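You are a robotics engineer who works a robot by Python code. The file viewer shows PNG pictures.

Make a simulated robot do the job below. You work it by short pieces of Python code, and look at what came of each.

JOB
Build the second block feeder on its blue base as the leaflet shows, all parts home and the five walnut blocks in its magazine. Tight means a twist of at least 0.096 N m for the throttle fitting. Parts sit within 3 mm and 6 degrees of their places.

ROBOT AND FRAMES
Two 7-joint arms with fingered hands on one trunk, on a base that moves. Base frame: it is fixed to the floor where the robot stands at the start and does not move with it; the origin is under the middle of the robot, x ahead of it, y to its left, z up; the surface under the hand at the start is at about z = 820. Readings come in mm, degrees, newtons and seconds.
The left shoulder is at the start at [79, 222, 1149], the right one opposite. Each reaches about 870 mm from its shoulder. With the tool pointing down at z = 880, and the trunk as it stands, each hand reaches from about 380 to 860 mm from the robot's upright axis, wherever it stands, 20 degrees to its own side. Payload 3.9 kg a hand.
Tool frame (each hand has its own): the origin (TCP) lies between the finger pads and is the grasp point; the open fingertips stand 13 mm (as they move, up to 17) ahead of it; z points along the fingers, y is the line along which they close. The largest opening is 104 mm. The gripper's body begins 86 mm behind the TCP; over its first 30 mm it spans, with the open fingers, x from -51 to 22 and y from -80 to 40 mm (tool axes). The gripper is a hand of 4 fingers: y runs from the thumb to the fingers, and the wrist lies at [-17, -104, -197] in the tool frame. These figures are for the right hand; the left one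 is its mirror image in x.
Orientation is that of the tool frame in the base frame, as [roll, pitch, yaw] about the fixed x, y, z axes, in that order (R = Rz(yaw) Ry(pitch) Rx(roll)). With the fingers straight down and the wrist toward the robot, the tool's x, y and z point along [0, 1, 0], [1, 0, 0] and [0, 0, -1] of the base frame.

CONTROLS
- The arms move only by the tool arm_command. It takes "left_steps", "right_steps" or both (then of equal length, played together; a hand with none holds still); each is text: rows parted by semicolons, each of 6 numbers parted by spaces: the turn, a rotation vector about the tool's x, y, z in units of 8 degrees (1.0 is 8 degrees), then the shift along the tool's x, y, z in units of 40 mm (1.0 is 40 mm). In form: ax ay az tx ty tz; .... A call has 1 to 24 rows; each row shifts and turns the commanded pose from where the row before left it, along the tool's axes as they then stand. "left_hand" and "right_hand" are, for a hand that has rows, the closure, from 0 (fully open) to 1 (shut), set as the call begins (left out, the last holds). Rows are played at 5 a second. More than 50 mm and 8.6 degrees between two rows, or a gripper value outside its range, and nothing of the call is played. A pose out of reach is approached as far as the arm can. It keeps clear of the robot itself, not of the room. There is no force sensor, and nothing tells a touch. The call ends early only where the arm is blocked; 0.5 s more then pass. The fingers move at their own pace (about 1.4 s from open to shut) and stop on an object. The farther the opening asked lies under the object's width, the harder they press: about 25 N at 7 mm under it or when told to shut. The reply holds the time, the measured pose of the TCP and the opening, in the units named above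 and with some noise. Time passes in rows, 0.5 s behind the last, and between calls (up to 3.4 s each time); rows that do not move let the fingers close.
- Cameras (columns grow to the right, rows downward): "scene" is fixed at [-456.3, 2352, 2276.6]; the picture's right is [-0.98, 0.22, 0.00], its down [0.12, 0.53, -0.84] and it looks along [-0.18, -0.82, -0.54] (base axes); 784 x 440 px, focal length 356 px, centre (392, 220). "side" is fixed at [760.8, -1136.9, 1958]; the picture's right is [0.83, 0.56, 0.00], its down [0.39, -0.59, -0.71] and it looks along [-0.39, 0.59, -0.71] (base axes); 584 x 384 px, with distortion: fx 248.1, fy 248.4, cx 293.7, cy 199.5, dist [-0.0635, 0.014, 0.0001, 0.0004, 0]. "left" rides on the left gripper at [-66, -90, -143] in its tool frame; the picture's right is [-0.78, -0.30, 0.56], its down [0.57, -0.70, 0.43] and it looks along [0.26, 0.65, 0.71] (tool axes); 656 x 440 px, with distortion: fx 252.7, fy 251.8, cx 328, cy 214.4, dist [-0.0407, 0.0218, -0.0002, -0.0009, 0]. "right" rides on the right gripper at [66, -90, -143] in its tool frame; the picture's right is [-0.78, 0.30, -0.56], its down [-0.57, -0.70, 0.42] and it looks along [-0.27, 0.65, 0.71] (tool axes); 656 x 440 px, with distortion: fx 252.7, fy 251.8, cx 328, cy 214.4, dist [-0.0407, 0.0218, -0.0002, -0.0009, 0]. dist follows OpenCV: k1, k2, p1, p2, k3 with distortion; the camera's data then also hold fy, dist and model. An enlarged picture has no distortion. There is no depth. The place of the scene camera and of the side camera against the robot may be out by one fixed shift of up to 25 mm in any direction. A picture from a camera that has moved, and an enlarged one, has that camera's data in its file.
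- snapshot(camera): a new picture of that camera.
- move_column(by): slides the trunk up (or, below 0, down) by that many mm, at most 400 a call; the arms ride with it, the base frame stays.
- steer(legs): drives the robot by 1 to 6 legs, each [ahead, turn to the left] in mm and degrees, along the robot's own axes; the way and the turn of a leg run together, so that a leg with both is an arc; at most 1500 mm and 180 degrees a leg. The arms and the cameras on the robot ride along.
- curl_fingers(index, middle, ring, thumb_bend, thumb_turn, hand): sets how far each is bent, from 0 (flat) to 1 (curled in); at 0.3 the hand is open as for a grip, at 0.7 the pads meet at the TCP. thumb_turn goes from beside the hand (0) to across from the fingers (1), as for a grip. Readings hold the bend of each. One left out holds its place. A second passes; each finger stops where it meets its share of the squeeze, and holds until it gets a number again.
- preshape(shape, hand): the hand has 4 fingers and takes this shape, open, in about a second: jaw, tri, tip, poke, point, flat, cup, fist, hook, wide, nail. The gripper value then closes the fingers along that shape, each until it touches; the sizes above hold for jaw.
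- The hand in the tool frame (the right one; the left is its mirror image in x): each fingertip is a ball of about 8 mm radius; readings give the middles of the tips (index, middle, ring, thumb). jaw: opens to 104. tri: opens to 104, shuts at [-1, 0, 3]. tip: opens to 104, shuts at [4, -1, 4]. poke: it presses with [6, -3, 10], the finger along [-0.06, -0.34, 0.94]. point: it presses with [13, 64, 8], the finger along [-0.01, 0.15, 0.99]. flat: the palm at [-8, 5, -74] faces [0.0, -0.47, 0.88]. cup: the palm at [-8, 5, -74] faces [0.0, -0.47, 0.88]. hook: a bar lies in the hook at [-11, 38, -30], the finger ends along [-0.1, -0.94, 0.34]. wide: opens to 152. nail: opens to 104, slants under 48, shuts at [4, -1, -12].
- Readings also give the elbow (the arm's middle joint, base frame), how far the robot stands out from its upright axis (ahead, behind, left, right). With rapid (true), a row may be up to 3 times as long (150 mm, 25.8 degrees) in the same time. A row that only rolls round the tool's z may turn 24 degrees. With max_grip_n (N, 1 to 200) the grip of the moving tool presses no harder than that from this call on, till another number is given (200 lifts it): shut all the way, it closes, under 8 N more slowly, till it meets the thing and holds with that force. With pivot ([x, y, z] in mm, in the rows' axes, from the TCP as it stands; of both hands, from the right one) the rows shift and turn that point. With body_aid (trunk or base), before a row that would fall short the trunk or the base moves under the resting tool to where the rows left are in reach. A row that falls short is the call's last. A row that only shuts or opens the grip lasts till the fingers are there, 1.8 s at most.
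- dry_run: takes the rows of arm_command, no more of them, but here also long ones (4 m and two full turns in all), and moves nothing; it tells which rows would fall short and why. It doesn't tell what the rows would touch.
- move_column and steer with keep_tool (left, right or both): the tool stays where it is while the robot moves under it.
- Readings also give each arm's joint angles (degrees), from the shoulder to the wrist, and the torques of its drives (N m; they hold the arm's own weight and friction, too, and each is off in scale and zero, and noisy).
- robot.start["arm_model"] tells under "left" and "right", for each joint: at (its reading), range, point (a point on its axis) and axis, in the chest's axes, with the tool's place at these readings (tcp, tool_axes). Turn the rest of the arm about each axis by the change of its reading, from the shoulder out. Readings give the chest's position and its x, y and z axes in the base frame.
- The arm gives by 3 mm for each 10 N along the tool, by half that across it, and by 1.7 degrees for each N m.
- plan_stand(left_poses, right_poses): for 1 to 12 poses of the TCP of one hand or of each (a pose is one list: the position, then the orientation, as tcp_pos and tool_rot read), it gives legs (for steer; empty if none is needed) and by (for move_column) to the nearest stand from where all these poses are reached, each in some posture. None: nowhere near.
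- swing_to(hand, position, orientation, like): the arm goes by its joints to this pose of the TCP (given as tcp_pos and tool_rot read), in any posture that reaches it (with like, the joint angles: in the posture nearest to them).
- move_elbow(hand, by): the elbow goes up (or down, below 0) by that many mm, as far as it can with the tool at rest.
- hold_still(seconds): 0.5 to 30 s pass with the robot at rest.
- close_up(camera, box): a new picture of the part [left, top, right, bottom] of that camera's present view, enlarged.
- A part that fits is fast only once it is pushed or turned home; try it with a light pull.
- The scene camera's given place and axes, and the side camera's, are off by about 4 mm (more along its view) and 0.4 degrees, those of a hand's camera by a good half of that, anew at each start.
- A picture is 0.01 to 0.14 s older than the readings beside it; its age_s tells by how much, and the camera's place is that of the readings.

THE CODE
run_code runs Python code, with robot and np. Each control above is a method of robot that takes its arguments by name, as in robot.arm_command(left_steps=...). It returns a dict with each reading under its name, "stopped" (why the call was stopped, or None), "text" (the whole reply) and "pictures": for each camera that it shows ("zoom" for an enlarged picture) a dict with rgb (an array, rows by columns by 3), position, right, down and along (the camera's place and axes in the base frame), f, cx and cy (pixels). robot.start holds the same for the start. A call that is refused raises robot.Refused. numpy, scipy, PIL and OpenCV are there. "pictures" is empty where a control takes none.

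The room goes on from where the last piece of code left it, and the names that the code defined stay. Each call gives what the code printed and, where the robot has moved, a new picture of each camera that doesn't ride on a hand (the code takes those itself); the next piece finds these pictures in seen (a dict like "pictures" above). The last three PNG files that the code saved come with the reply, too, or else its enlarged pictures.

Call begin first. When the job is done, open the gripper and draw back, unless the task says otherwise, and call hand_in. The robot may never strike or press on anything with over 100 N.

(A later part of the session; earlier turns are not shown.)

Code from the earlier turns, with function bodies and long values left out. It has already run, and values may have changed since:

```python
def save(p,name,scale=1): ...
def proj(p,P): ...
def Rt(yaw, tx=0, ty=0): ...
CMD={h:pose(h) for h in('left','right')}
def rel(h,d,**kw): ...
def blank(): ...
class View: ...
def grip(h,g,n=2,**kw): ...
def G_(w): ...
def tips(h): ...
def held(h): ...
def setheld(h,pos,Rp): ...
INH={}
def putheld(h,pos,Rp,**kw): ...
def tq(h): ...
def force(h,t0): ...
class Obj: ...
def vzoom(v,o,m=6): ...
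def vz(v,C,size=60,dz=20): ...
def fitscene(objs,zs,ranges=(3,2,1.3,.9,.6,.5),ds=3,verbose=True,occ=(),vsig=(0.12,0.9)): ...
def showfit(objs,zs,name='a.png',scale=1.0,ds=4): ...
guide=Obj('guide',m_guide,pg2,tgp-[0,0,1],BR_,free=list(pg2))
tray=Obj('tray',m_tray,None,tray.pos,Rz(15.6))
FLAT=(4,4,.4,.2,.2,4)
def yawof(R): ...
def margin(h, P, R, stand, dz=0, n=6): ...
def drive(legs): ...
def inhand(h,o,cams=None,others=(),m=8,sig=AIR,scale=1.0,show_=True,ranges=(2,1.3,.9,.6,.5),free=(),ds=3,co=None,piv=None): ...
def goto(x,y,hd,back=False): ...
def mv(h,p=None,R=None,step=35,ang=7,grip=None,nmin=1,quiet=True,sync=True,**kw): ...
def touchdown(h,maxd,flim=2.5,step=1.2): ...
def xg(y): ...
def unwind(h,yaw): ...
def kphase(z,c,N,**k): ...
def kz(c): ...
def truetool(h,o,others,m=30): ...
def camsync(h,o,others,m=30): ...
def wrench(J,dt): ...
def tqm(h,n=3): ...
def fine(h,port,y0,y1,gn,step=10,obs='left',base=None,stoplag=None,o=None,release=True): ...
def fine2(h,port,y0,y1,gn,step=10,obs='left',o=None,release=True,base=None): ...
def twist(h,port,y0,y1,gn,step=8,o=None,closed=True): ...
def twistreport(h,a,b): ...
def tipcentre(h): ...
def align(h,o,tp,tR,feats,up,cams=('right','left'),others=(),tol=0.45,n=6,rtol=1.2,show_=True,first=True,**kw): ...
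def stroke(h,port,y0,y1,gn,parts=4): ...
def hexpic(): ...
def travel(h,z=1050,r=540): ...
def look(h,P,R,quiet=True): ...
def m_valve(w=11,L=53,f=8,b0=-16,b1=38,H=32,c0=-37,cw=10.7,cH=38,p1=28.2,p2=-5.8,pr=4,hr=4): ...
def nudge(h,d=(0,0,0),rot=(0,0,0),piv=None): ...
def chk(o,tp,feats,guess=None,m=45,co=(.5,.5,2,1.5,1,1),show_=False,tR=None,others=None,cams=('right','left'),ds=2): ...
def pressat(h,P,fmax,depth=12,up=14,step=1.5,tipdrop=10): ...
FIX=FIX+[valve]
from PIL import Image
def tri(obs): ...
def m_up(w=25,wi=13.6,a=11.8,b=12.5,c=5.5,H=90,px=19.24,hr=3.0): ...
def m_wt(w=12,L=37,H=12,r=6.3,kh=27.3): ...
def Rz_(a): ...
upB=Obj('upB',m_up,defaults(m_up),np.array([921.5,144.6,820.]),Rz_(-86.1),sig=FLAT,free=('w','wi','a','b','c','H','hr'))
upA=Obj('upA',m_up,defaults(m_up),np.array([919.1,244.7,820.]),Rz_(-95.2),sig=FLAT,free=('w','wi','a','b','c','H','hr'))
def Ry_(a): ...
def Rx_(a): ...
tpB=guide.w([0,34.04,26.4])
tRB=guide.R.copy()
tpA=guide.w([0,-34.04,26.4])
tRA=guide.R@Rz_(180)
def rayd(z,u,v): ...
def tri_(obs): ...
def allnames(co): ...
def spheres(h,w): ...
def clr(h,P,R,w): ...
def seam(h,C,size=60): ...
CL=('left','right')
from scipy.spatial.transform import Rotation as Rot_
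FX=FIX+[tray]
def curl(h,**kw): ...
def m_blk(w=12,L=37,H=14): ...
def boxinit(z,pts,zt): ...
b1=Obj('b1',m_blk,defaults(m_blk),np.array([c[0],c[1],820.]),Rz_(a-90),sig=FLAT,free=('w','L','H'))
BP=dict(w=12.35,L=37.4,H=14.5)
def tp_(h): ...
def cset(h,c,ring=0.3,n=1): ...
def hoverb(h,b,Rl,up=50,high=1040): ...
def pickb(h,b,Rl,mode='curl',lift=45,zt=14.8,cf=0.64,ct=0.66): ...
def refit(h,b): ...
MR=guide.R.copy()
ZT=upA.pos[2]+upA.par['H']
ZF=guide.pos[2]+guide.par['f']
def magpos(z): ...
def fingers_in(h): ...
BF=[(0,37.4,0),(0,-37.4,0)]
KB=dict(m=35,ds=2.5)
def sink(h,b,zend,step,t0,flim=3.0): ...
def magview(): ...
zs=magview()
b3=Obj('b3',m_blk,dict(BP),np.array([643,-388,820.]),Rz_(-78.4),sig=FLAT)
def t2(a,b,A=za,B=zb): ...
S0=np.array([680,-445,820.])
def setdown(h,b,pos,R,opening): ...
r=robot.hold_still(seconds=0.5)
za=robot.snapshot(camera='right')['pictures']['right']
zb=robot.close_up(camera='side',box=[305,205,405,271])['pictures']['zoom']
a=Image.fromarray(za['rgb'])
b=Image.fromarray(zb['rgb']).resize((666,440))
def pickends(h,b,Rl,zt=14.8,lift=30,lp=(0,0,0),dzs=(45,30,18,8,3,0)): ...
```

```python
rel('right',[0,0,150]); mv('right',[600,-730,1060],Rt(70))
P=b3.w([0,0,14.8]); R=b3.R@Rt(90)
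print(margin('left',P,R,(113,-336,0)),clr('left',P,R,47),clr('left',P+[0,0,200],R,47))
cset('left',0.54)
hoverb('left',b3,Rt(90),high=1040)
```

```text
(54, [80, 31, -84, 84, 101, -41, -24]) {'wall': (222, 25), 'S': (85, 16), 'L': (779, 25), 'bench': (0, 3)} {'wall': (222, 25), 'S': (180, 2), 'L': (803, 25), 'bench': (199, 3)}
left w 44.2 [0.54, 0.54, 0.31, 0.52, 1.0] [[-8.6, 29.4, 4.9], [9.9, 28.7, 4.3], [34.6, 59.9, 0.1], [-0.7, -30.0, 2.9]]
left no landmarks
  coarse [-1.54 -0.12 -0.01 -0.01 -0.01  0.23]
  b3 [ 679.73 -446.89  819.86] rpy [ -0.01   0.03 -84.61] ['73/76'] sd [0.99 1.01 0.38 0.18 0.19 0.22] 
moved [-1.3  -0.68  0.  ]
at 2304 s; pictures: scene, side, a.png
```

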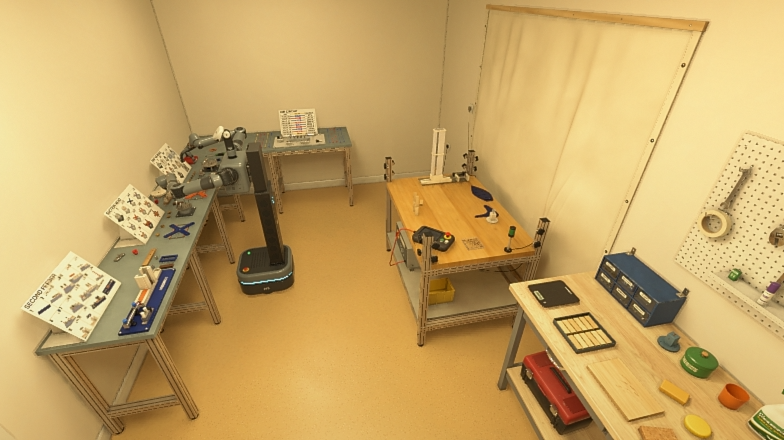

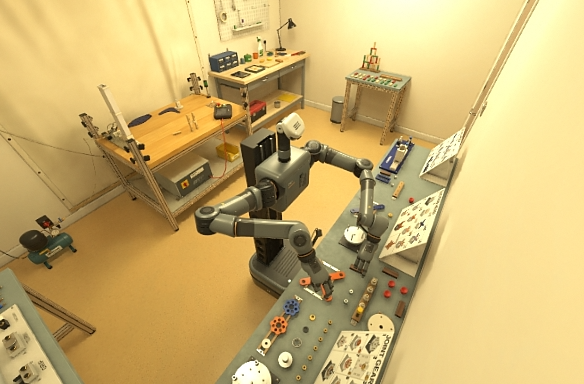

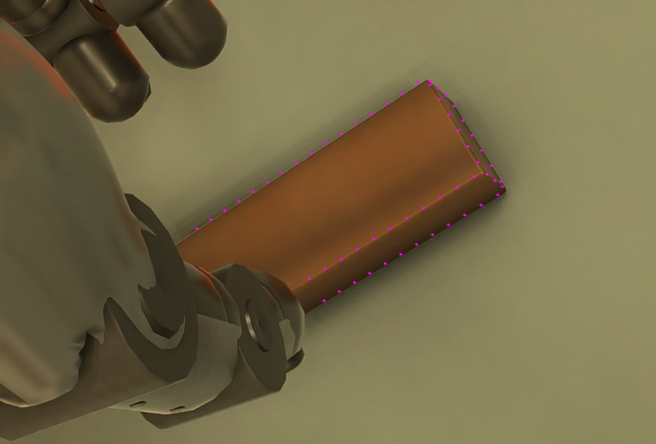

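```python
b3.pos=b3.pos+b3.R@np.array([0,1.6,0])
def pickb(h,b,Rl,mode='curl',lift=45,zt=14.8,cf=0.637,ct=0.66):
    R=b.R@Rl
    off=R@np.array([-1.2 if h=='left' else 1.2,0.3,0])
    P=b.w([0,0,zt])+off
    for i,dz in enumerate((25,12,5,0)):
        t0=tq(h); mv(h,P+[0,0,dz],R,step=15 if i==0 else 7); F=force(h,t0); assert i==0 or F[2]>-4,(dz,F)
    if mode=='curl':
        cset(h,0.595); curl(h,index=cf,middle=cf,thumb_bend=ct); tp_(h)
    else:
        grip(h,G_(29),2); grip(h,G_(15),4); tips(h)
    setheld(h,b.pos,b.R)
    rel(h,[0,0,10],step=5); rel(h,[0,0,lift-10],step=15)
    b.pos,b.R=held(h)
    z=vzoom(View(h),b,25); showfit([b],[z],'b.png')
    tp_(h)
pickb('left',b3,Rt(90))
rel('left',[0,0,170]); travel('left',z=1060); travel('right',z=1060)
def tomag(b):
    drive([[-100,0]]); goto(20,600,0)
    mv('right',[510,330,1060],Rt(135)); mv('right',[500,330,975],Rt(135))
    putheld('left',magpos(ZT+70),MR)
    putheld('left',magpos(ZT+15),MR,step=20)
    inhand('left',b,cams=CL,others=FX,m=35,co=(1.5,1.5,1.5,2.5,2.5,2.5),ds=2.5)
    print(b.pos-magpos(ZT)); fingers_in('left')
tomag(b3)
```

```text
left w 30.4 [0.59, 0.59, 0.3, 0.56, 1.0] [[-9.1, 22.4, 4.1], [11.2, 22.2, 3.6], [35.0, 60.3, 0.9], [0.3, -23.0, 2.9]]
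left w 22.1 [0.64, 0.64, 0.3, 0.64, 1.0] [[-8.0, 16.4, 3.6], [11.2, 15.8, 4.6], [35.0, 60.3, 0.9], [1.0, -20.3, 4.0]]
left no landmarks
left w 22.1 [0.64, 0.64, 0.3, 0.64, 1.0] [[-8.1, 15.0, 5.0], [11.2, 15.8, 4.6], [35.0, 60.3, 0.9], [0.7, -20.4, 3.8]]
stand [  12.4 -334.     0.4] chest [15.3, -333.4, 1147.3] 0.36
stand [  15.2 -329.4   88.6] chest [14.4, -332.7, 1146.8] 88.78
stand [ 34.3 600.7  88.4] chest [35.1, 597.6, 1147.7] 88.56
stand [ 34.2 597.7  -0.6] chest [35.4, 598.8, 1146.9] -0.49
  coarse [-2.79  0.02 -0.03  0.02 -1.99 -1.02]
  b3 [567.25 570.04 967.1 ] rpy [ 0.04 -2.08 -1.38] ['62/64', '55/77'] sd [0.23 0.13 0.2  0.23 0.33 0.26] 
  clipA (fixed) ['15/24']
  clipB (fixed) ['76/109']
  guide (fixed) ['145/197', '175/200']
  push (fixed) ['0/12', '19/46']
  cyl (fixed) ['137/187']
  fitB (fixed) ['62/82']
  fitA (fixed) []
  valve (fixed) []
  sil1 (fixed) []
  sil2 (fixed) []
  upA (fixed) ['128/186', '64/142']
  upB (fixed) ['32/123', '60/186']
  tray (fixed) ['64/74']
[-2.41 -0.43 14.49]
INH [ 0.89 -2.68 15.12] [-1.97  0.26  1.04]
tips in block [[18.2, -8.6, 9.5], [17.7, 11.2, 10.3], [62.1, 35.5, 11.1], [-17.4, -0.2, 11.4]]
at 2341 s; pictures: scene, side, b.png, a.png
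```

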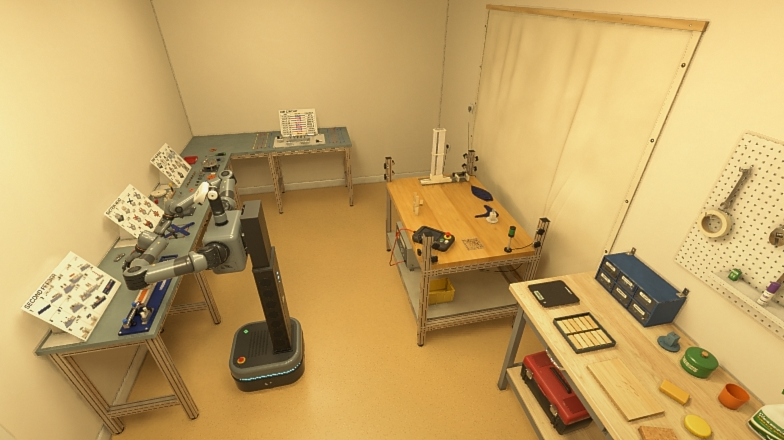

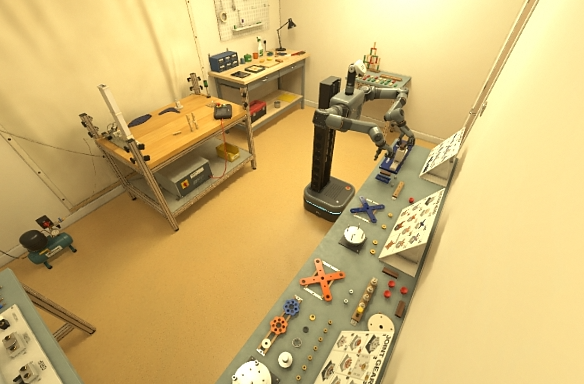

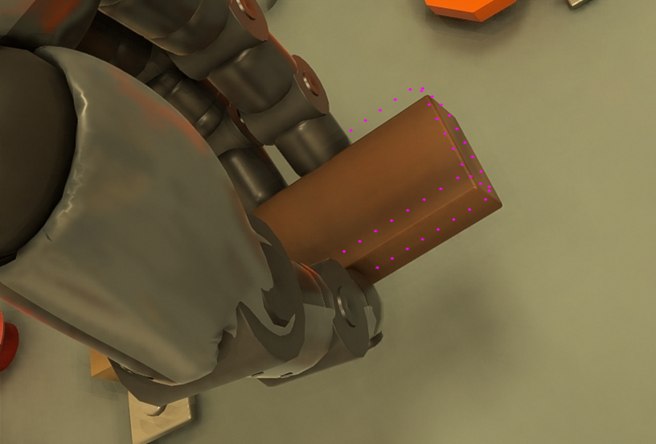

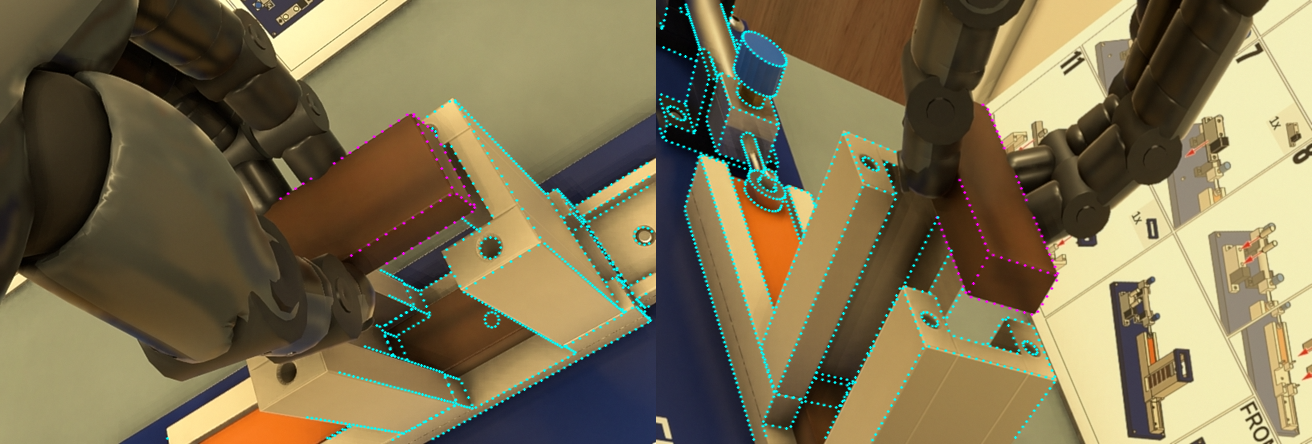

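```python
FX=FIX+[tray,b1]
def refit_up(extra=(),show=False):
    zs=[vz(View(h),magpos(ZT-30),130) for h in CL]
    for o in (upA,upB): o.fixed=False; o.sig=(.5,.5,.5,.5,.5,.5)
    fitscene([upA,upB]+list(extra)+[o for o in FX if o not in (upA,upB)],zs,verbose=False)
    for o,tp,tR in ((upA,tpA,tRA),(upB,tpB,tRB)):
        print(o.name,o.pos-tp,np.degrees(Rot_.from_matrix(o.R@tR.T).as_rotvec()),'top',o.w([0,o.par['c'],89])-magpos(ZT)); o.fixed=True
    if show: showfit([upA,upB]+list(extra),zs,'a.png',scale=1.3)
refit_up([b3])
def insert(b,zrest):
    align('left',b,magpos(ZT),MR,BF,6,cams=CL,others=FX,tol=0.45,rtol=1.0,show_=False,**KB)
    rel('left',[0,0,-1],sync=False); t0=tq('left')
    ok=sink('left',b,ZT-14,2.5,t0); assert ok
    z=ZT-14
    while z>zrest+8.01:
        z=max(z-20,zrest+8); t0=tq('left'); ok=sink('left',b,z,4,t0)
        if not ok: return False
    t0=tq('left'); ok=sink('left',b,zrest-3,1.5,t0,flim=2.0)
    return not ok
print(insert(b3,ZF+14.7), CMD['left'][0], (CMD['left'][0]+CMD['left'][1]@INH['left'][0])[2]-(ZF+14.7))
zs=[vz(View(h),magpos(ZT-45),130) for h in CL]
Image.fromarray(np.hstack([z['rgb'] for z in zs])).resize((1968,666)).save('a.png')
```

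```text
left loc ['L0', 'L1'] [-0.03  0.02  0.01 -0.24 -0.6   0.9 ] rms 0.04
right loc ['L0', 'L1'] [-0.02  0.    0.03 -0.09 -1.59  0.17] rms 0.06
upA [0.2  0.54 0.55] [ 0.04 -0.04 -0.13] top [ -0.21 -37.83  -0.72]
upB [-0.37 -0.07  0.9 ] [-0.01 -0.03  0.36] top [-0.36 38.86 -0.57]
 align 0 [[0.53, 0.59, 6.39], [0.45, 0.59, 6.39]] rot [-0.   -0.16 -0.07] ['63/64', '52/73']
 align 1 [[0.23, 0.36, 6.58], [0.11, 0.36, 6.58]] rot [-0.   -0.24 -0.09] ['62/64', '50/73']
[(958.2, [-0.4, 0.2, 0.6]), (955.7, [-0.9, 0.9, 0.8]), (953.2, [-0.9, 0.9, -1.5]), (950.7, [-1.9, 1.3, -3.0])]
Traceback (most recent call last):
  File "code201", line 20, in <module>
    print(insert(b3,ZF+14.7), CMD['left'][0], (CMD['left'][0]+CMD['left'][1]@INH['left'][0])[2]-(ZF+14.7))
          ~~~~~~^^^^^^^^^^^^
  File "code201", line 13, in insert
    ok=sink('left',b,ZT-14,2.5,t0); assert ok
                                           ^^
AssertionError
at 2345 s; pictures: scene, side, x.png
```

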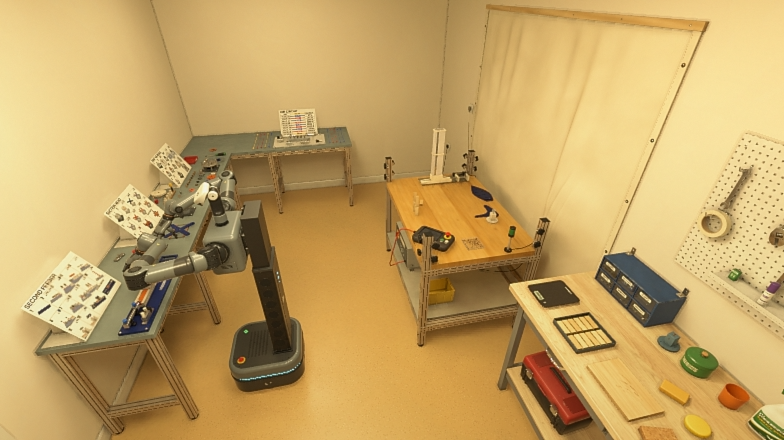

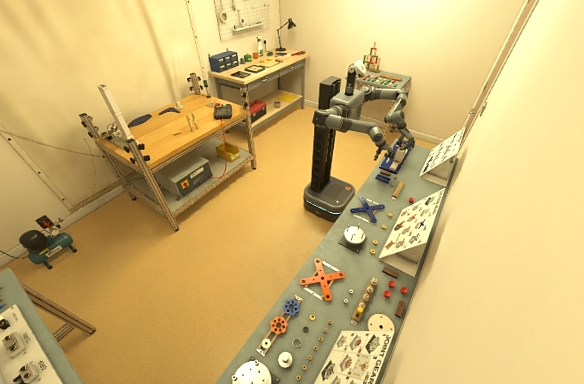

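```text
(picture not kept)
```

```python
b3.pos,b3.R=held('left'); b3.pos=b3.pos+[0,0,2]
chk(b3,magpos(ZT),BF,m=25,co=(.7,.7,1.5,2.0,2,.7),show_=True,tR=MR,others=FX,ds=2.5,cams=CL)
zs=[vz(View(h),magpos(ZT+3),75) for h in CL]
Image.fromarray(np.hstack([z['rgb'] for z in zs])).resize((1968,666)).save('b.png')
```

```text
errs [[0.76, -0.26, 1.46], [0.13, 0.11, -6.14]] rpy [ 5.68 -1.75 -0.97]
left loc ['L0', 'L1'] [ 0.06  0.04  0.01 -0.55  0.34  2.28] rms 0.04
right loc ['L0', 'L1'] [-0.01 -0.01  0.03  0.05 -1.77  0.26] rms 0.07
at 2345 s; pictures: a.png, b.png
```

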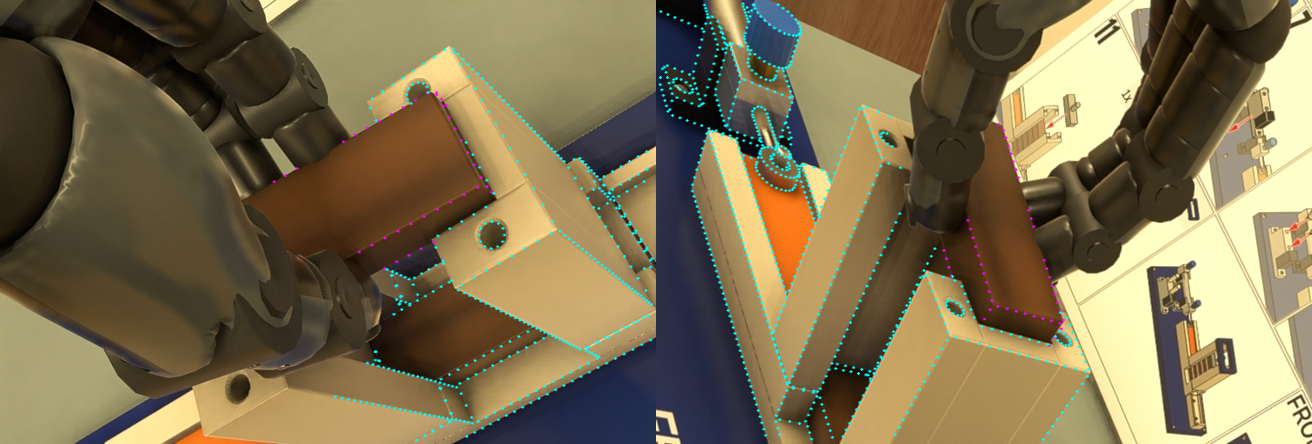

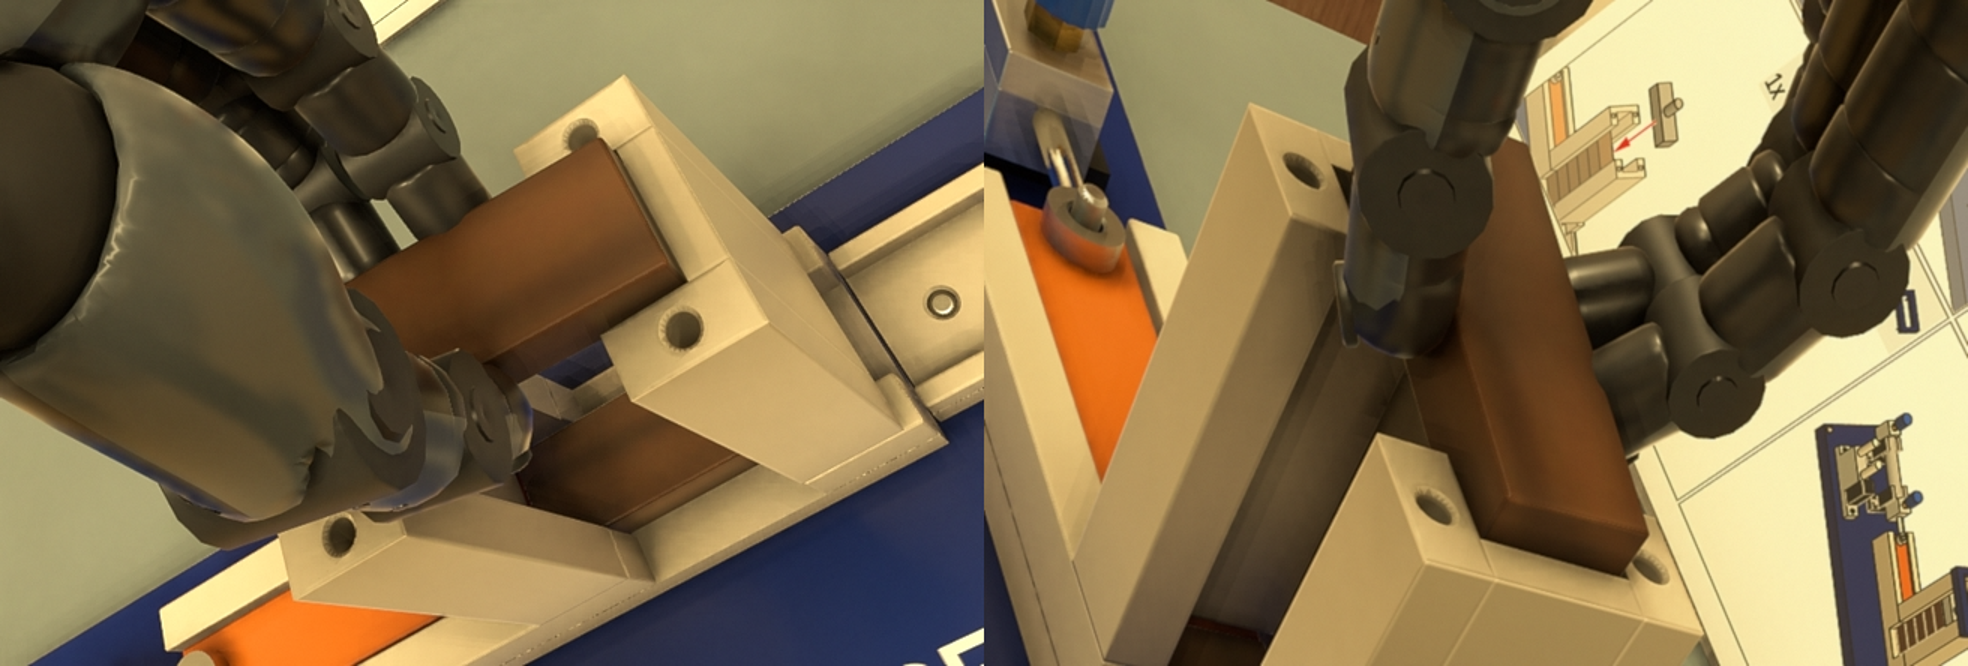

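```python
rel('left',[0,0,13],step=5,sync=False)
rel('left',[-6,0,0],sync=False)
t0=tq('left')
for i in range(9):
    rel('left',[0,0,-1.3],sync=False); F=force('left',t0); print(F)
    if F[2]<-4.5: break
rel('left',[0,0,9],sync=False)
rel('left',[6,0,0],sync=False)
b3.pos,b3.R=held('left')
inhand('left',b3,cams=CL,others=FX,m=35,co=(1.5,1.5,1.5,3,2.5,1.5),ds=2.5)
fingers_in('left')
```

```text
[ 1.64 -0.94 -1.39]
[ 1.87 -1.15 -1.96]
[ 0.71 -0.68 -1.36]
[ 0.37 -0.59 -1.84]
[ 1.31 -0.89 -2.42]
[ 1.55 -1.02 -2.71]
[ 1.84 -1.26 -3.24]
[ 1.26 -1.46 -3.02]
[-0.05 -0.87 -2.21]
  coarse [ 5.92 -1.33  0.84 -1.56  1.27  2.18]
  b3 [576.84 569.57 958.81] rpy [-0.78 -0.39  1.98] ['63/64', '47/71'] sd [0.24 0.12 0.21 0.26 0.4  0.3 ] 
  clipA (fixed) ['41/62']
  clipB (fixed) ['88/117']
  guide (fixed) ['168/213', '187/205']
  push (fixed) ['6/17', '20/34']
  cyl (fixed) ['5/9', '122/188']
  fitB (fixed) ['52/82']
  fitA (fixed) []
  valve (fixed) []
  sil1 (fixed) []
  sil2 (fixed) []
  upA (fixed) ['163/203', '55/146']
  upB (fixed) ['33/96', '87/194']
  tray (fixed) ['55/80']
  b1 (fixed) ['39/47', '15/23']
INH [ 0.13  4.65 13.89] [-2.31 -0.4  -1.24]
tips in block [[17.4, -8.5, 9.1], [18.0, 10.8, 9.0], [56.1, 33.8, 10.2], [-17.9, 0.5, 11.2]]
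at 2354 s; pictures: scene, side, a.png
```

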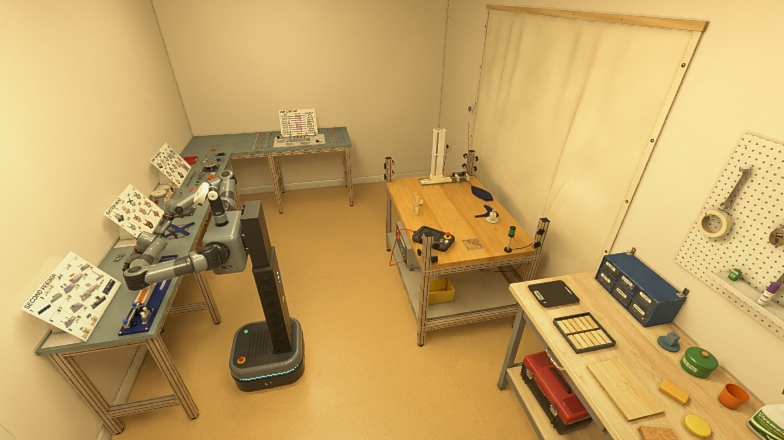

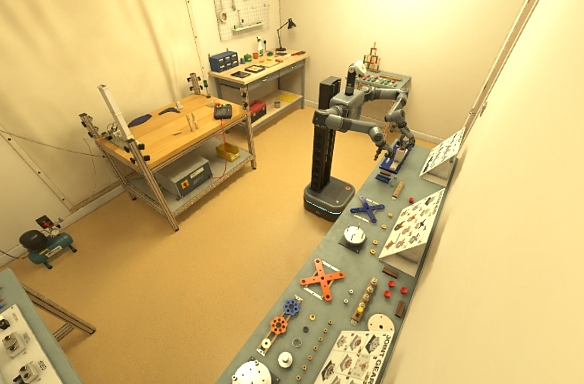

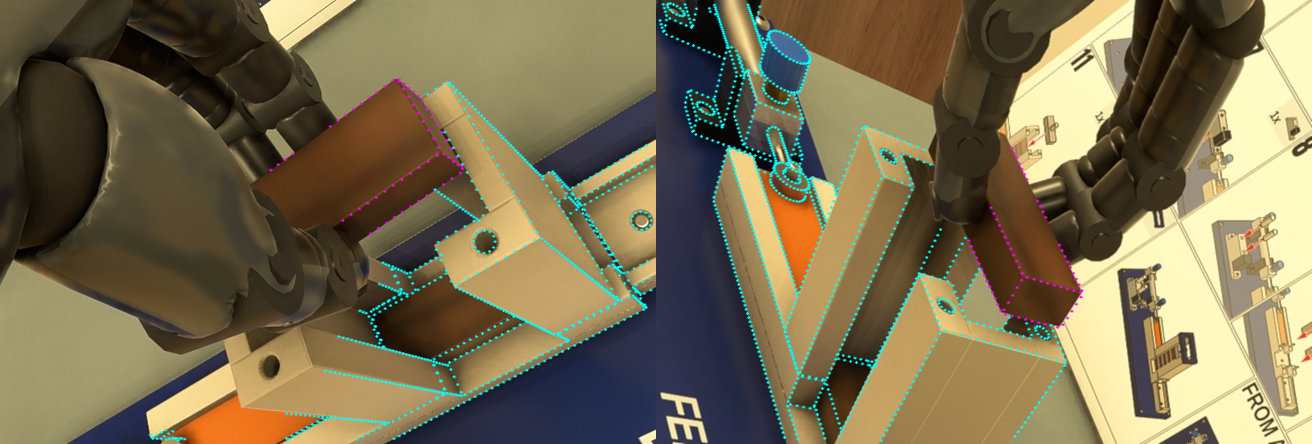

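```python
def magtop():
    a=upA.w([0,upA.par['c'],89]); b=upB.w([0,upB.par['c'],89]); c=(a+b)/2; d=b-a
    return np.array([c[0],c[1],ZT]),Rz_(np.degrees(np.arctan2(d[1],d[0]))-90)
refit_up([b3])
def insert(b,zrest,h='left'):
    tp,tR=magtop(); print('target',tp-magpos(ZT))
    align(h,b,tp,tR,BF,4,cams=CL,others=[upA,upB,guide],tol=0.35,rtol=0.8,show_=True,m=22,ds=2)
    t0=tq(h)
    ok=sink(h,b,ZT-8,1.5,t0,flim=1.8)
    if not ok: return 'rim'
    z=ZT-8
    while z>zrest+8.01:
        z=max(z-20,zrest+8); t0=tq(h); ok=sink(h,b,z,4,t0)
        if not ok: return 'blocked'
    t0=tq(h); ok=sink(h,b,zrest-3,1.5,t0,flim=2.0)
    return 'no touch' if ok else 'touch'
print(insert(b3,ZF+14.7), CMD['left'][0], (CMD['left'][0]+CMD['left'][1]@INH['left'][0])[2]-(ZF+14.7))
zs=[vz(View(h),held('left')[0]+[0,0,20],130) for h in CL]
Image.fromarray(np.hstack([z['rgb'] for z in zs])).resize((1968,666)).save('b.png')
```

```text
left loc ['L0', 'L1'] [ 0.    0.04  0.03 -0.6  -0.11  0.69] rms 0.03
right loc ['L0', 'L1'] [-0.01 -0.02  0.02  0.15 -1.76  0.29] rms 0.07
upA [-0.44  0.19  0.2 ] [ 0.01  0.03 -0.16] top [ -0.73 -38.15  -1.07]
upB [-0.32 -0.22  0.8 ] [ 0.11 -0.1   1.13] top [-0.48 38.53 -0.66]
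target [-0.61  0.19  0.  ]
 align 0 [[-0.65, -0.49, 3.95], [-0.35, -0.49, 3.69]] rot [ 0.2  -0.11  0.22] ['84/86', '76/100']
 align 1 [[-0.91, -0.01, 4.07], [-0.64, -0.01, 3.79]] rot [ 0.21 -0.01  0.2 ] ['85/86', '74/97']
 align 2 [[-0.88, -0.01, 4.05], [-0.55, -0.01, 3.79]] rot [ 0.21 -0.05  0.26] ['85/86', '75/99']
 align 3 [[-0.89, 0.03, 4.11], [-0.56, 0.03, 3.85]] rot [ 0.19 -0.03  0.26] ['86/87', '75/100']
 align 4 [[0.54, -0.55, 3.5], [0.23, -0.55, 3.42]] rot [ 0.07 -0.03 -0.24] ['91/92', '81/101']
 align 5 [[0.82, -0.51, 3.62], [0.48, -0.5, 3.37]] rot [ 0.19 -0.02 -0.26] ['91/92', '83/105']
[(956.1, [0.9, -0.7, -0.5]), (954.6, [0.4, -0.2, -0.1]), (953.1, [0.5, -0.4, -0.2]), (951.6, [-0.3, -0.2, 0.2]), (950.1, [0.6, -0.6, -0.5]), (948.6, [0.2, -0.4, -0.4]), (947.1, [-0.3, -0.2, -0.0]), (945.6, [0.2, -0.4, -0.2])]
[(944.6, [0.5, -0.2, -0.6]), (940.6, [0.0, 0.0, -0.1]), (936.6, [-0.0, -0.0, -0.0]), (932.6, [-1.3, 0.7, 1.1]), (928.6, [-0.5, 0.1, 0.5])]
[(924.6, [0.0, 0.2, -0.5]), (920.6, [0.2, -0.1, -0.2]), (916.6, [-0.2, 0.1, 0.1]), (912.6, [-0.9, 0.4, 0.7]), (908.6, [-0.1, -0.1, -0.0])]
[(904.6, [0.3, 0.1, -0.3]), (900.6, [-0.5, 0.2, 0.5]), (896.6, [-1.1, 0.9, 1.1]), (892.6, [-0.3, 0.1, -0.1]), (888.6, [-0.9, 0.4, 0.6])]
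[(884.6, [0.3, -0.1, -0.1]), (880.6, [-0.0, 0.1, 0.1]), (876.6, [-0.2, 0.1, 0.3]), (872.6, [-1.3, 0.6, -0.4])]
[(869.0, [-2.3, -0.0, -0.2]), (867.5, [1.7, -1.3, -4.1])]
touch [565.9  570.95 880.76] 5.0
left no landmarks
right loc ['L0', 'L1'] [-0.04  0.03 -0.02 -0.3  -1.35 -0.22] rms 0.04
at 2373 s; pictures: scene, side, a.png, b.png
```

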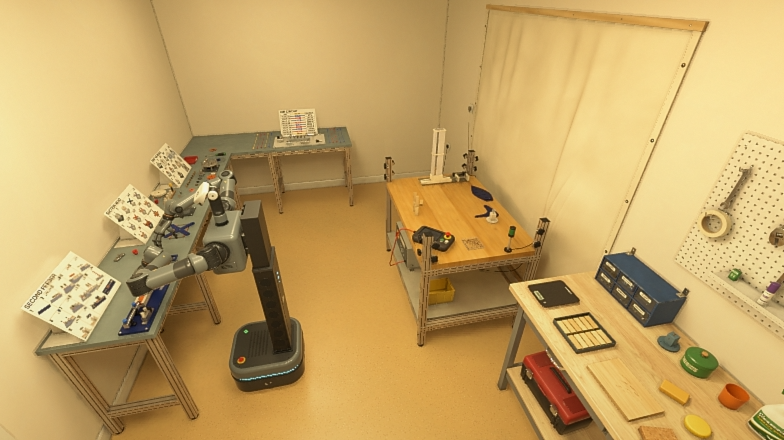

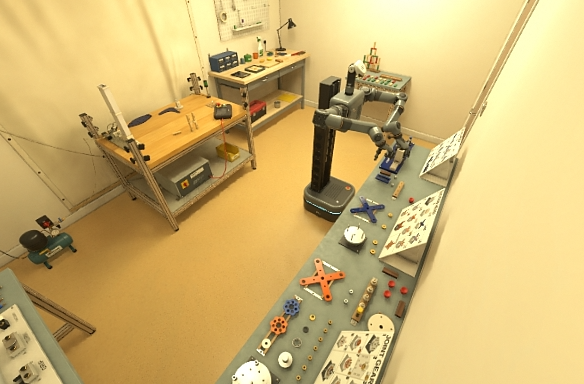

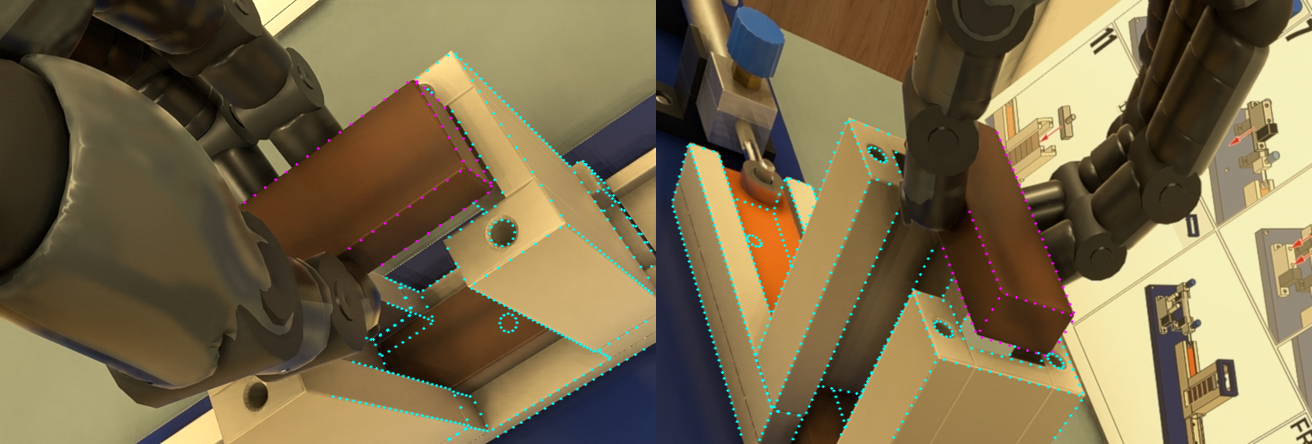

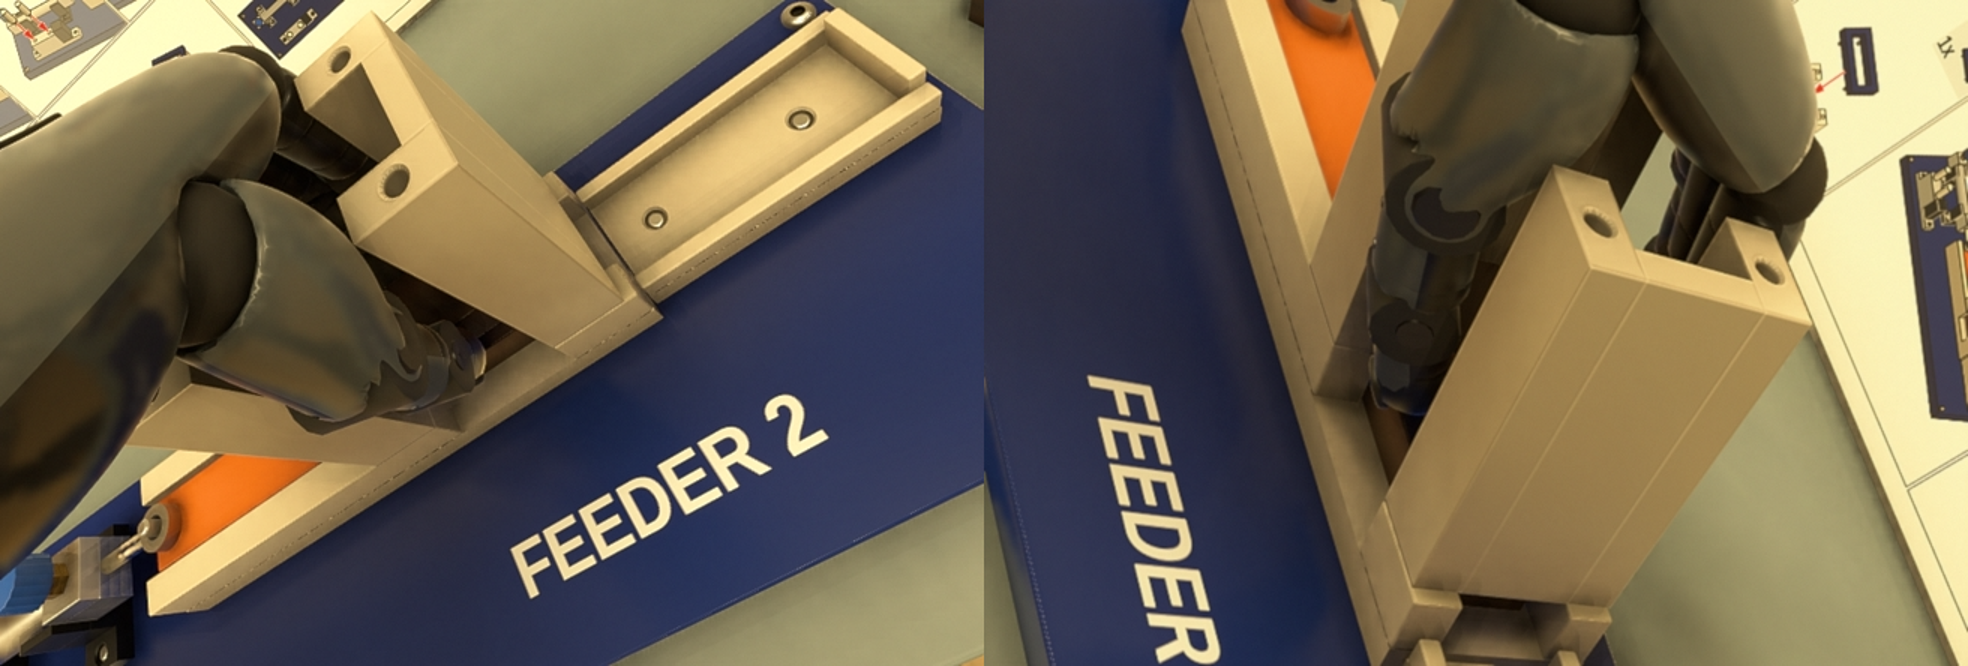

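```python
def letgo(b,zrest,h='left',op=62,back=2.5):
    rel(h,[0,0,back],sync=False)
    grip(h,G_(op),3); tips(h)
    while CMD[h][0][2]<ZT+45:
        t0=tq(h); rel(h,[0,0,20],step=10,sync=False); F=force(h,t0)
        assert np.linalg.norm(F)<7,F
    zs=magview()
    b.pos=magpos(zrest); b.R=MR.copy(); b.sig=(1,1,1,1,1,1)
    fitscene([b]+FX,zs,verbose=False); print(b.name,'err',b.pos-magpos(zrest),np.degrees(Rot_.from_matrix(b.R@MR.T).as_rotvec())); showfit([b],zs,'a.png',scale=1.3)
    b.fixed=True; FX.append(b)
letgo(b3,ZF+14.7)
```

```text
left w 49.4 [[-9.3, 36.0, 3.8], [11.1, 35.1, 4.6], [35.4, 60.4, -0.7], [0.7, -30.2, 2.2]] tq [15.79, 2.6, 8.36, 0.6, -1.31, 0.02, 0.21]
left loc ['L0', 'L1'] [ 0.05  0.07 -0.02 -0.91  0.47  0.21] rms 0.02
right loc ['L0', 'L1'] [-0.05  0.03 -0.01 -0.27 -1.39 -0.22] rms 0.04
b3 err [ 0.09 -0.24 -0.23] [ 0.39 -0.22 -0.23]
at 2380 s; pictures: scene, side, a.png
```

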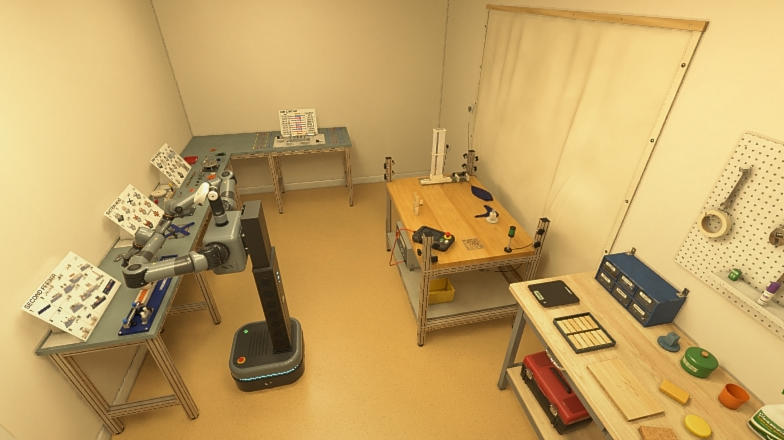

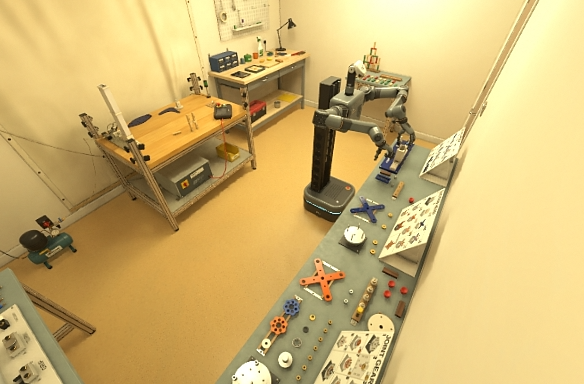

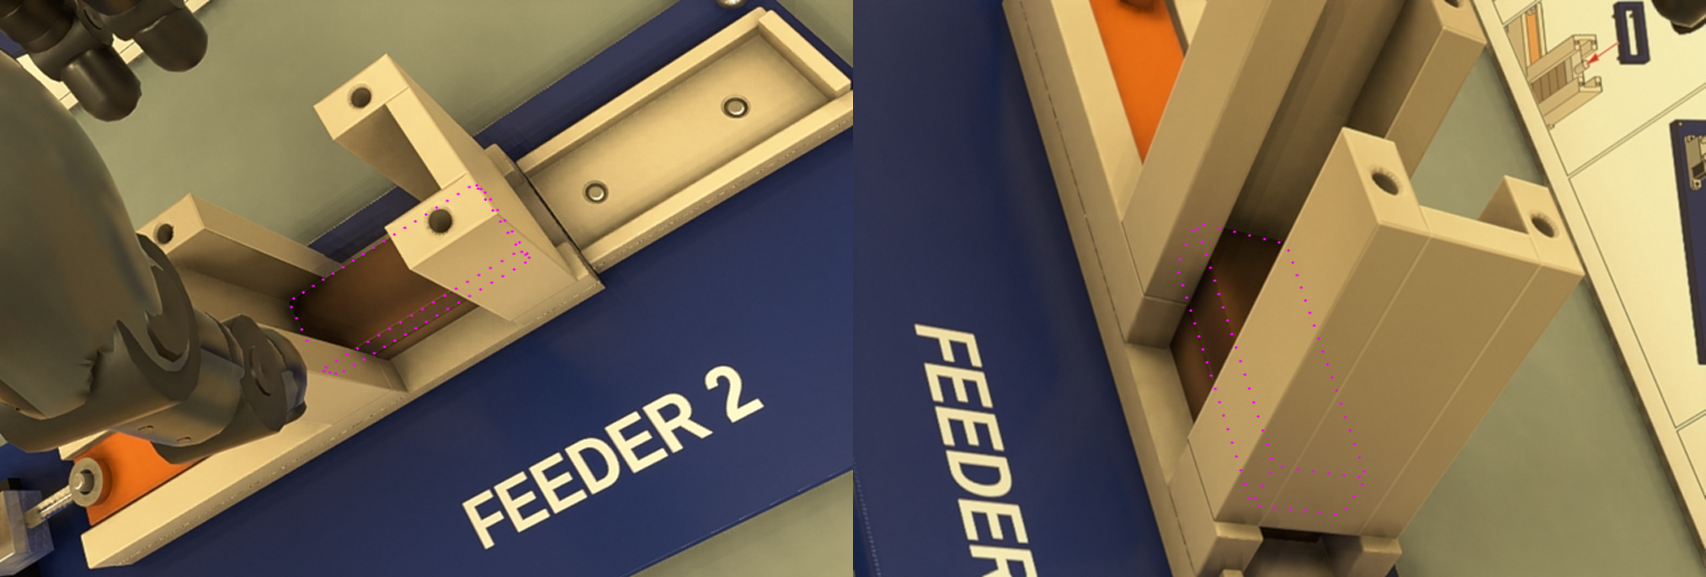

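```python
def toright():
    rel('left',[0,0,40]); travel('left',z=1060); rel('right',[0,0,70]); travel('right',z=1060)
    goto(0,-330,0); drive([[125,0]])
toright()
b4=Obj('b4',m_blk,dict(BP),np.array([826,-376,820.]),Rz_(-88),sig=FLAT)
P=b4.w([0,0,14.8]); R=b4.R@Rt(180)
for dz in (0,55,120,170): print(dz,clr('right',P+[0,0,dz],R,92))
print(margin('right',P,R,(125,-333,0)))
blank()
```

```text
stand [ 36.7 599.2 -91.6] chest [35.3, 597.8, 1149.9] -91.64
stand [   5.8 -330.4  -92. ] chest [6.3, -329.2, 1147.7] -91.89
stand [   7.7 -329.8    0.1] chest [6.8, -330.3, 1150.2] 0.07
stand [ 132.2 -329.1    0.1] chest [135.1, -329.5, 1149.4] 0.1
0 {'wall': (57, 6), 'S': (23, 23), 'L': (767, 24), 'bench': (0, 3)}
55 {'wall': (57, 6), 'S': (20, 22), 'L': (770, 24), 'bench': (54, 3)}
120 {'wall': (57, 6), 'S': (20, 9), 'L': (776, 24), 'bench': (119, 3)}
170 {'wall': (57, 6), 'S': (17, 7), 'L': (781, 24), 'bench': (169, 3)}
(58, [76, 38, -89, 82, 47, -54, 77])
at 2402 s; pictures: scene, side, x.png
```

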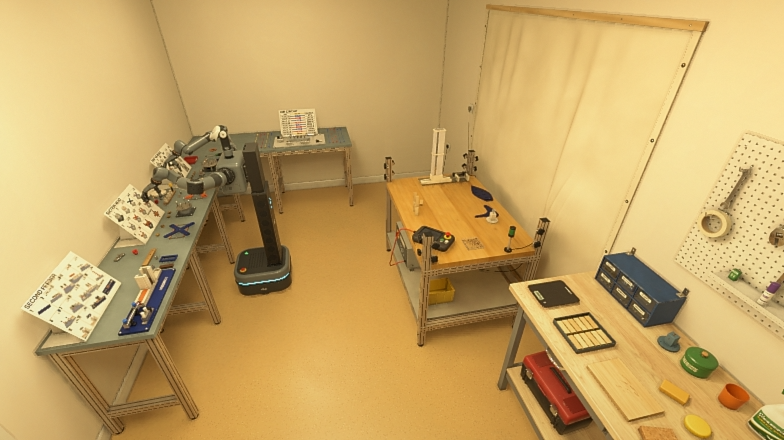

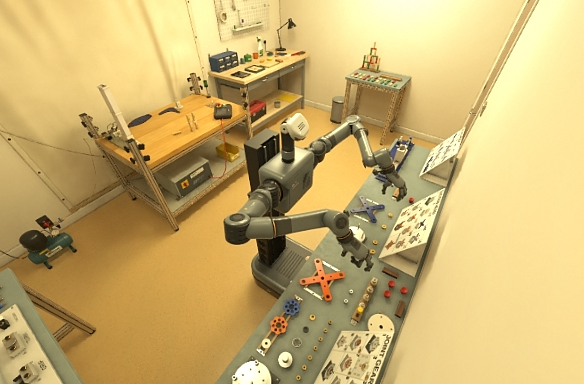

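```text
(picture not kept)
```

```python
mv('right',[800,-430,1000],R)
mv('right',[826,-400,935],R,step=20)
mv('right',P+[0,0,55],R,step=15)
refit('right',b4)
save(robot.snapshot(camera='right')['pictures']['right'],'b.png',1.5); print(b4.pos,yawof(b4.R) if 0 else b4.R[:,1])
```

```text
right no landmarks
  coarse [-0.04  2.6   0.02  0.   -0.01  0.11]
refit moved [-0.05  2.55  0.  ] 
[ 825.95 -373.45  820.  ] [1.   0.04 0.  ]
at 2407 s; pictures: scene, side, a.png, b.png
```

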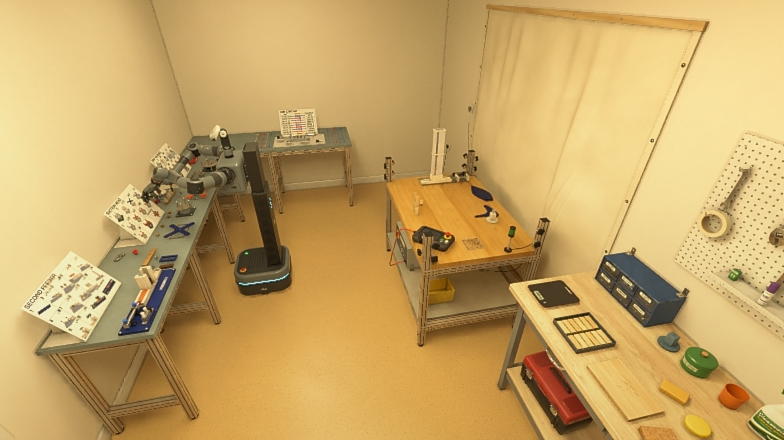

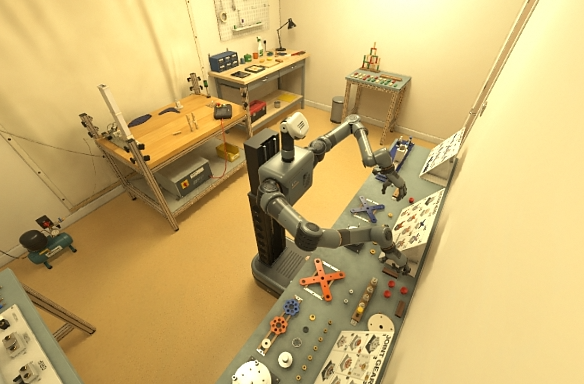

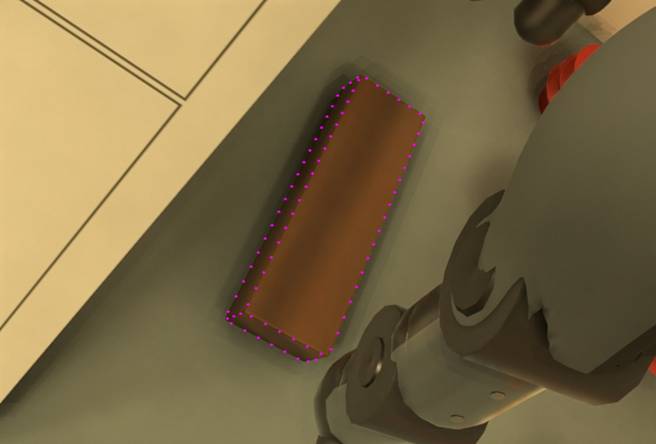

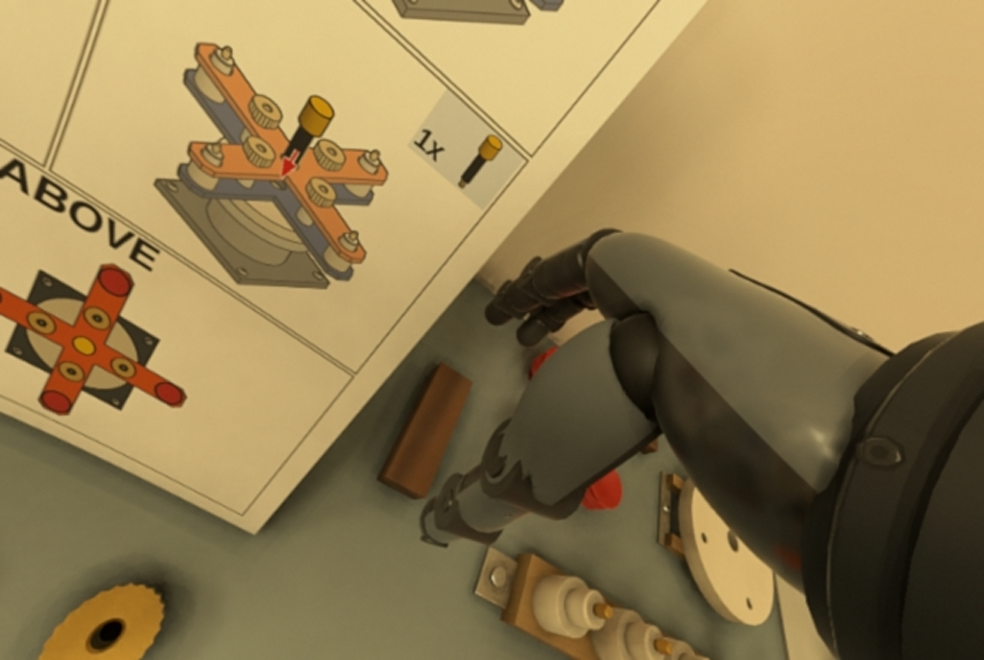

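```python
pickends('right',b4,Rt(180),lift=40)
putheld('right',np.array([740,-400,862.]),Rz_(-87),step=20)
putheld('right',S0+[0,0,35],Rz_(-85),step=20)
setdown('right',b4,S0,Rz_(-85),90)
def leftpick(b):
    rel('right',[0,0,150]); mv('right',[600,-730,1060],Rt(70))
    cset('left',0.54)
    hoverb('left',b,Rt(90),high=1040)
    b.pos=b.pos+b.R@np.array([0,1.3,0])
    pickb('left',b,Rt(90))
leftpick(b4)
```

```text
right w 70.5 [[10.5, 43.4, 4.5], [-10.1, 43.9, 4.4], [-29.6, -7.0, -62.6], [-0.9, -43.8, 2.7]] tq [20.48, 3.13, 9.24, -0.76, -1.24, 0.23, -0.04]
right w 69.3 [[10.5, 43.4, 4.5], [-11.0, 43.1, 4.3], [-29.4, -3.9, -62.9], [-0.9, -43.8, 2.7]] tq [20.75, 3.97, 9.95, -1.02, -1.22, 0.11, 0.01]
z,lag,Fz [(837.1, -0.2, 1.4), (835.9, -0.1, 0.4), (834.7, -0.1, 1.6), (833.5, 0.6, -0.3), (832.3, 2.8, -2.7)]
left w 44.5 [0.54, 0.54, 0.31, 0.51, 1.0] [[-9.2, 29.6, 3.8], [10.9, 29.1, 4.1], [35.7, 58.1, -0.6], [-0.2, -30.0, 2.5]]
left no landmarks
  coarse [ 0.67 -0.57  0.    0.01  0.   -0.06]
  b4 [ 681.01 -446.17  819.85] rpy [ -0.03   0.06 -85.01] ['70/73'] sd [0.99 1.02 0.38 0.18 0.19 0.23] 
moved [ 1.01 -1.17  0.  ]
left w 30.8 [0.59, 0.59, 0.3, 0.53, 1.0] [[-8.5, 22.0, 4.5], [10.5, 21.8, 4.5], [34.8, 58.9, -0.2], [-0.3, -22.5, 3.2]]
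left w 22.4 [0.62, 0.62, 0.3, 0.66, 1.0] [[-7.8, 17.3, 5.4], [10.8, 16.9, 5.7], [34.8, 58.9, -0.2], [0.9, -18.8, 3.7]]
left no landmarks
left w 22.4 [0.62, 0.62, 0.3, 0.66, 1.0] [[-7.8, 17.3, 5.4], [11.5, 16.5, 4.6], [34.8, 58.9, -0.2], [0.9, -18.8, 3.7]]
at 2447 s; pictures: scene, side, a.png, b.png
```

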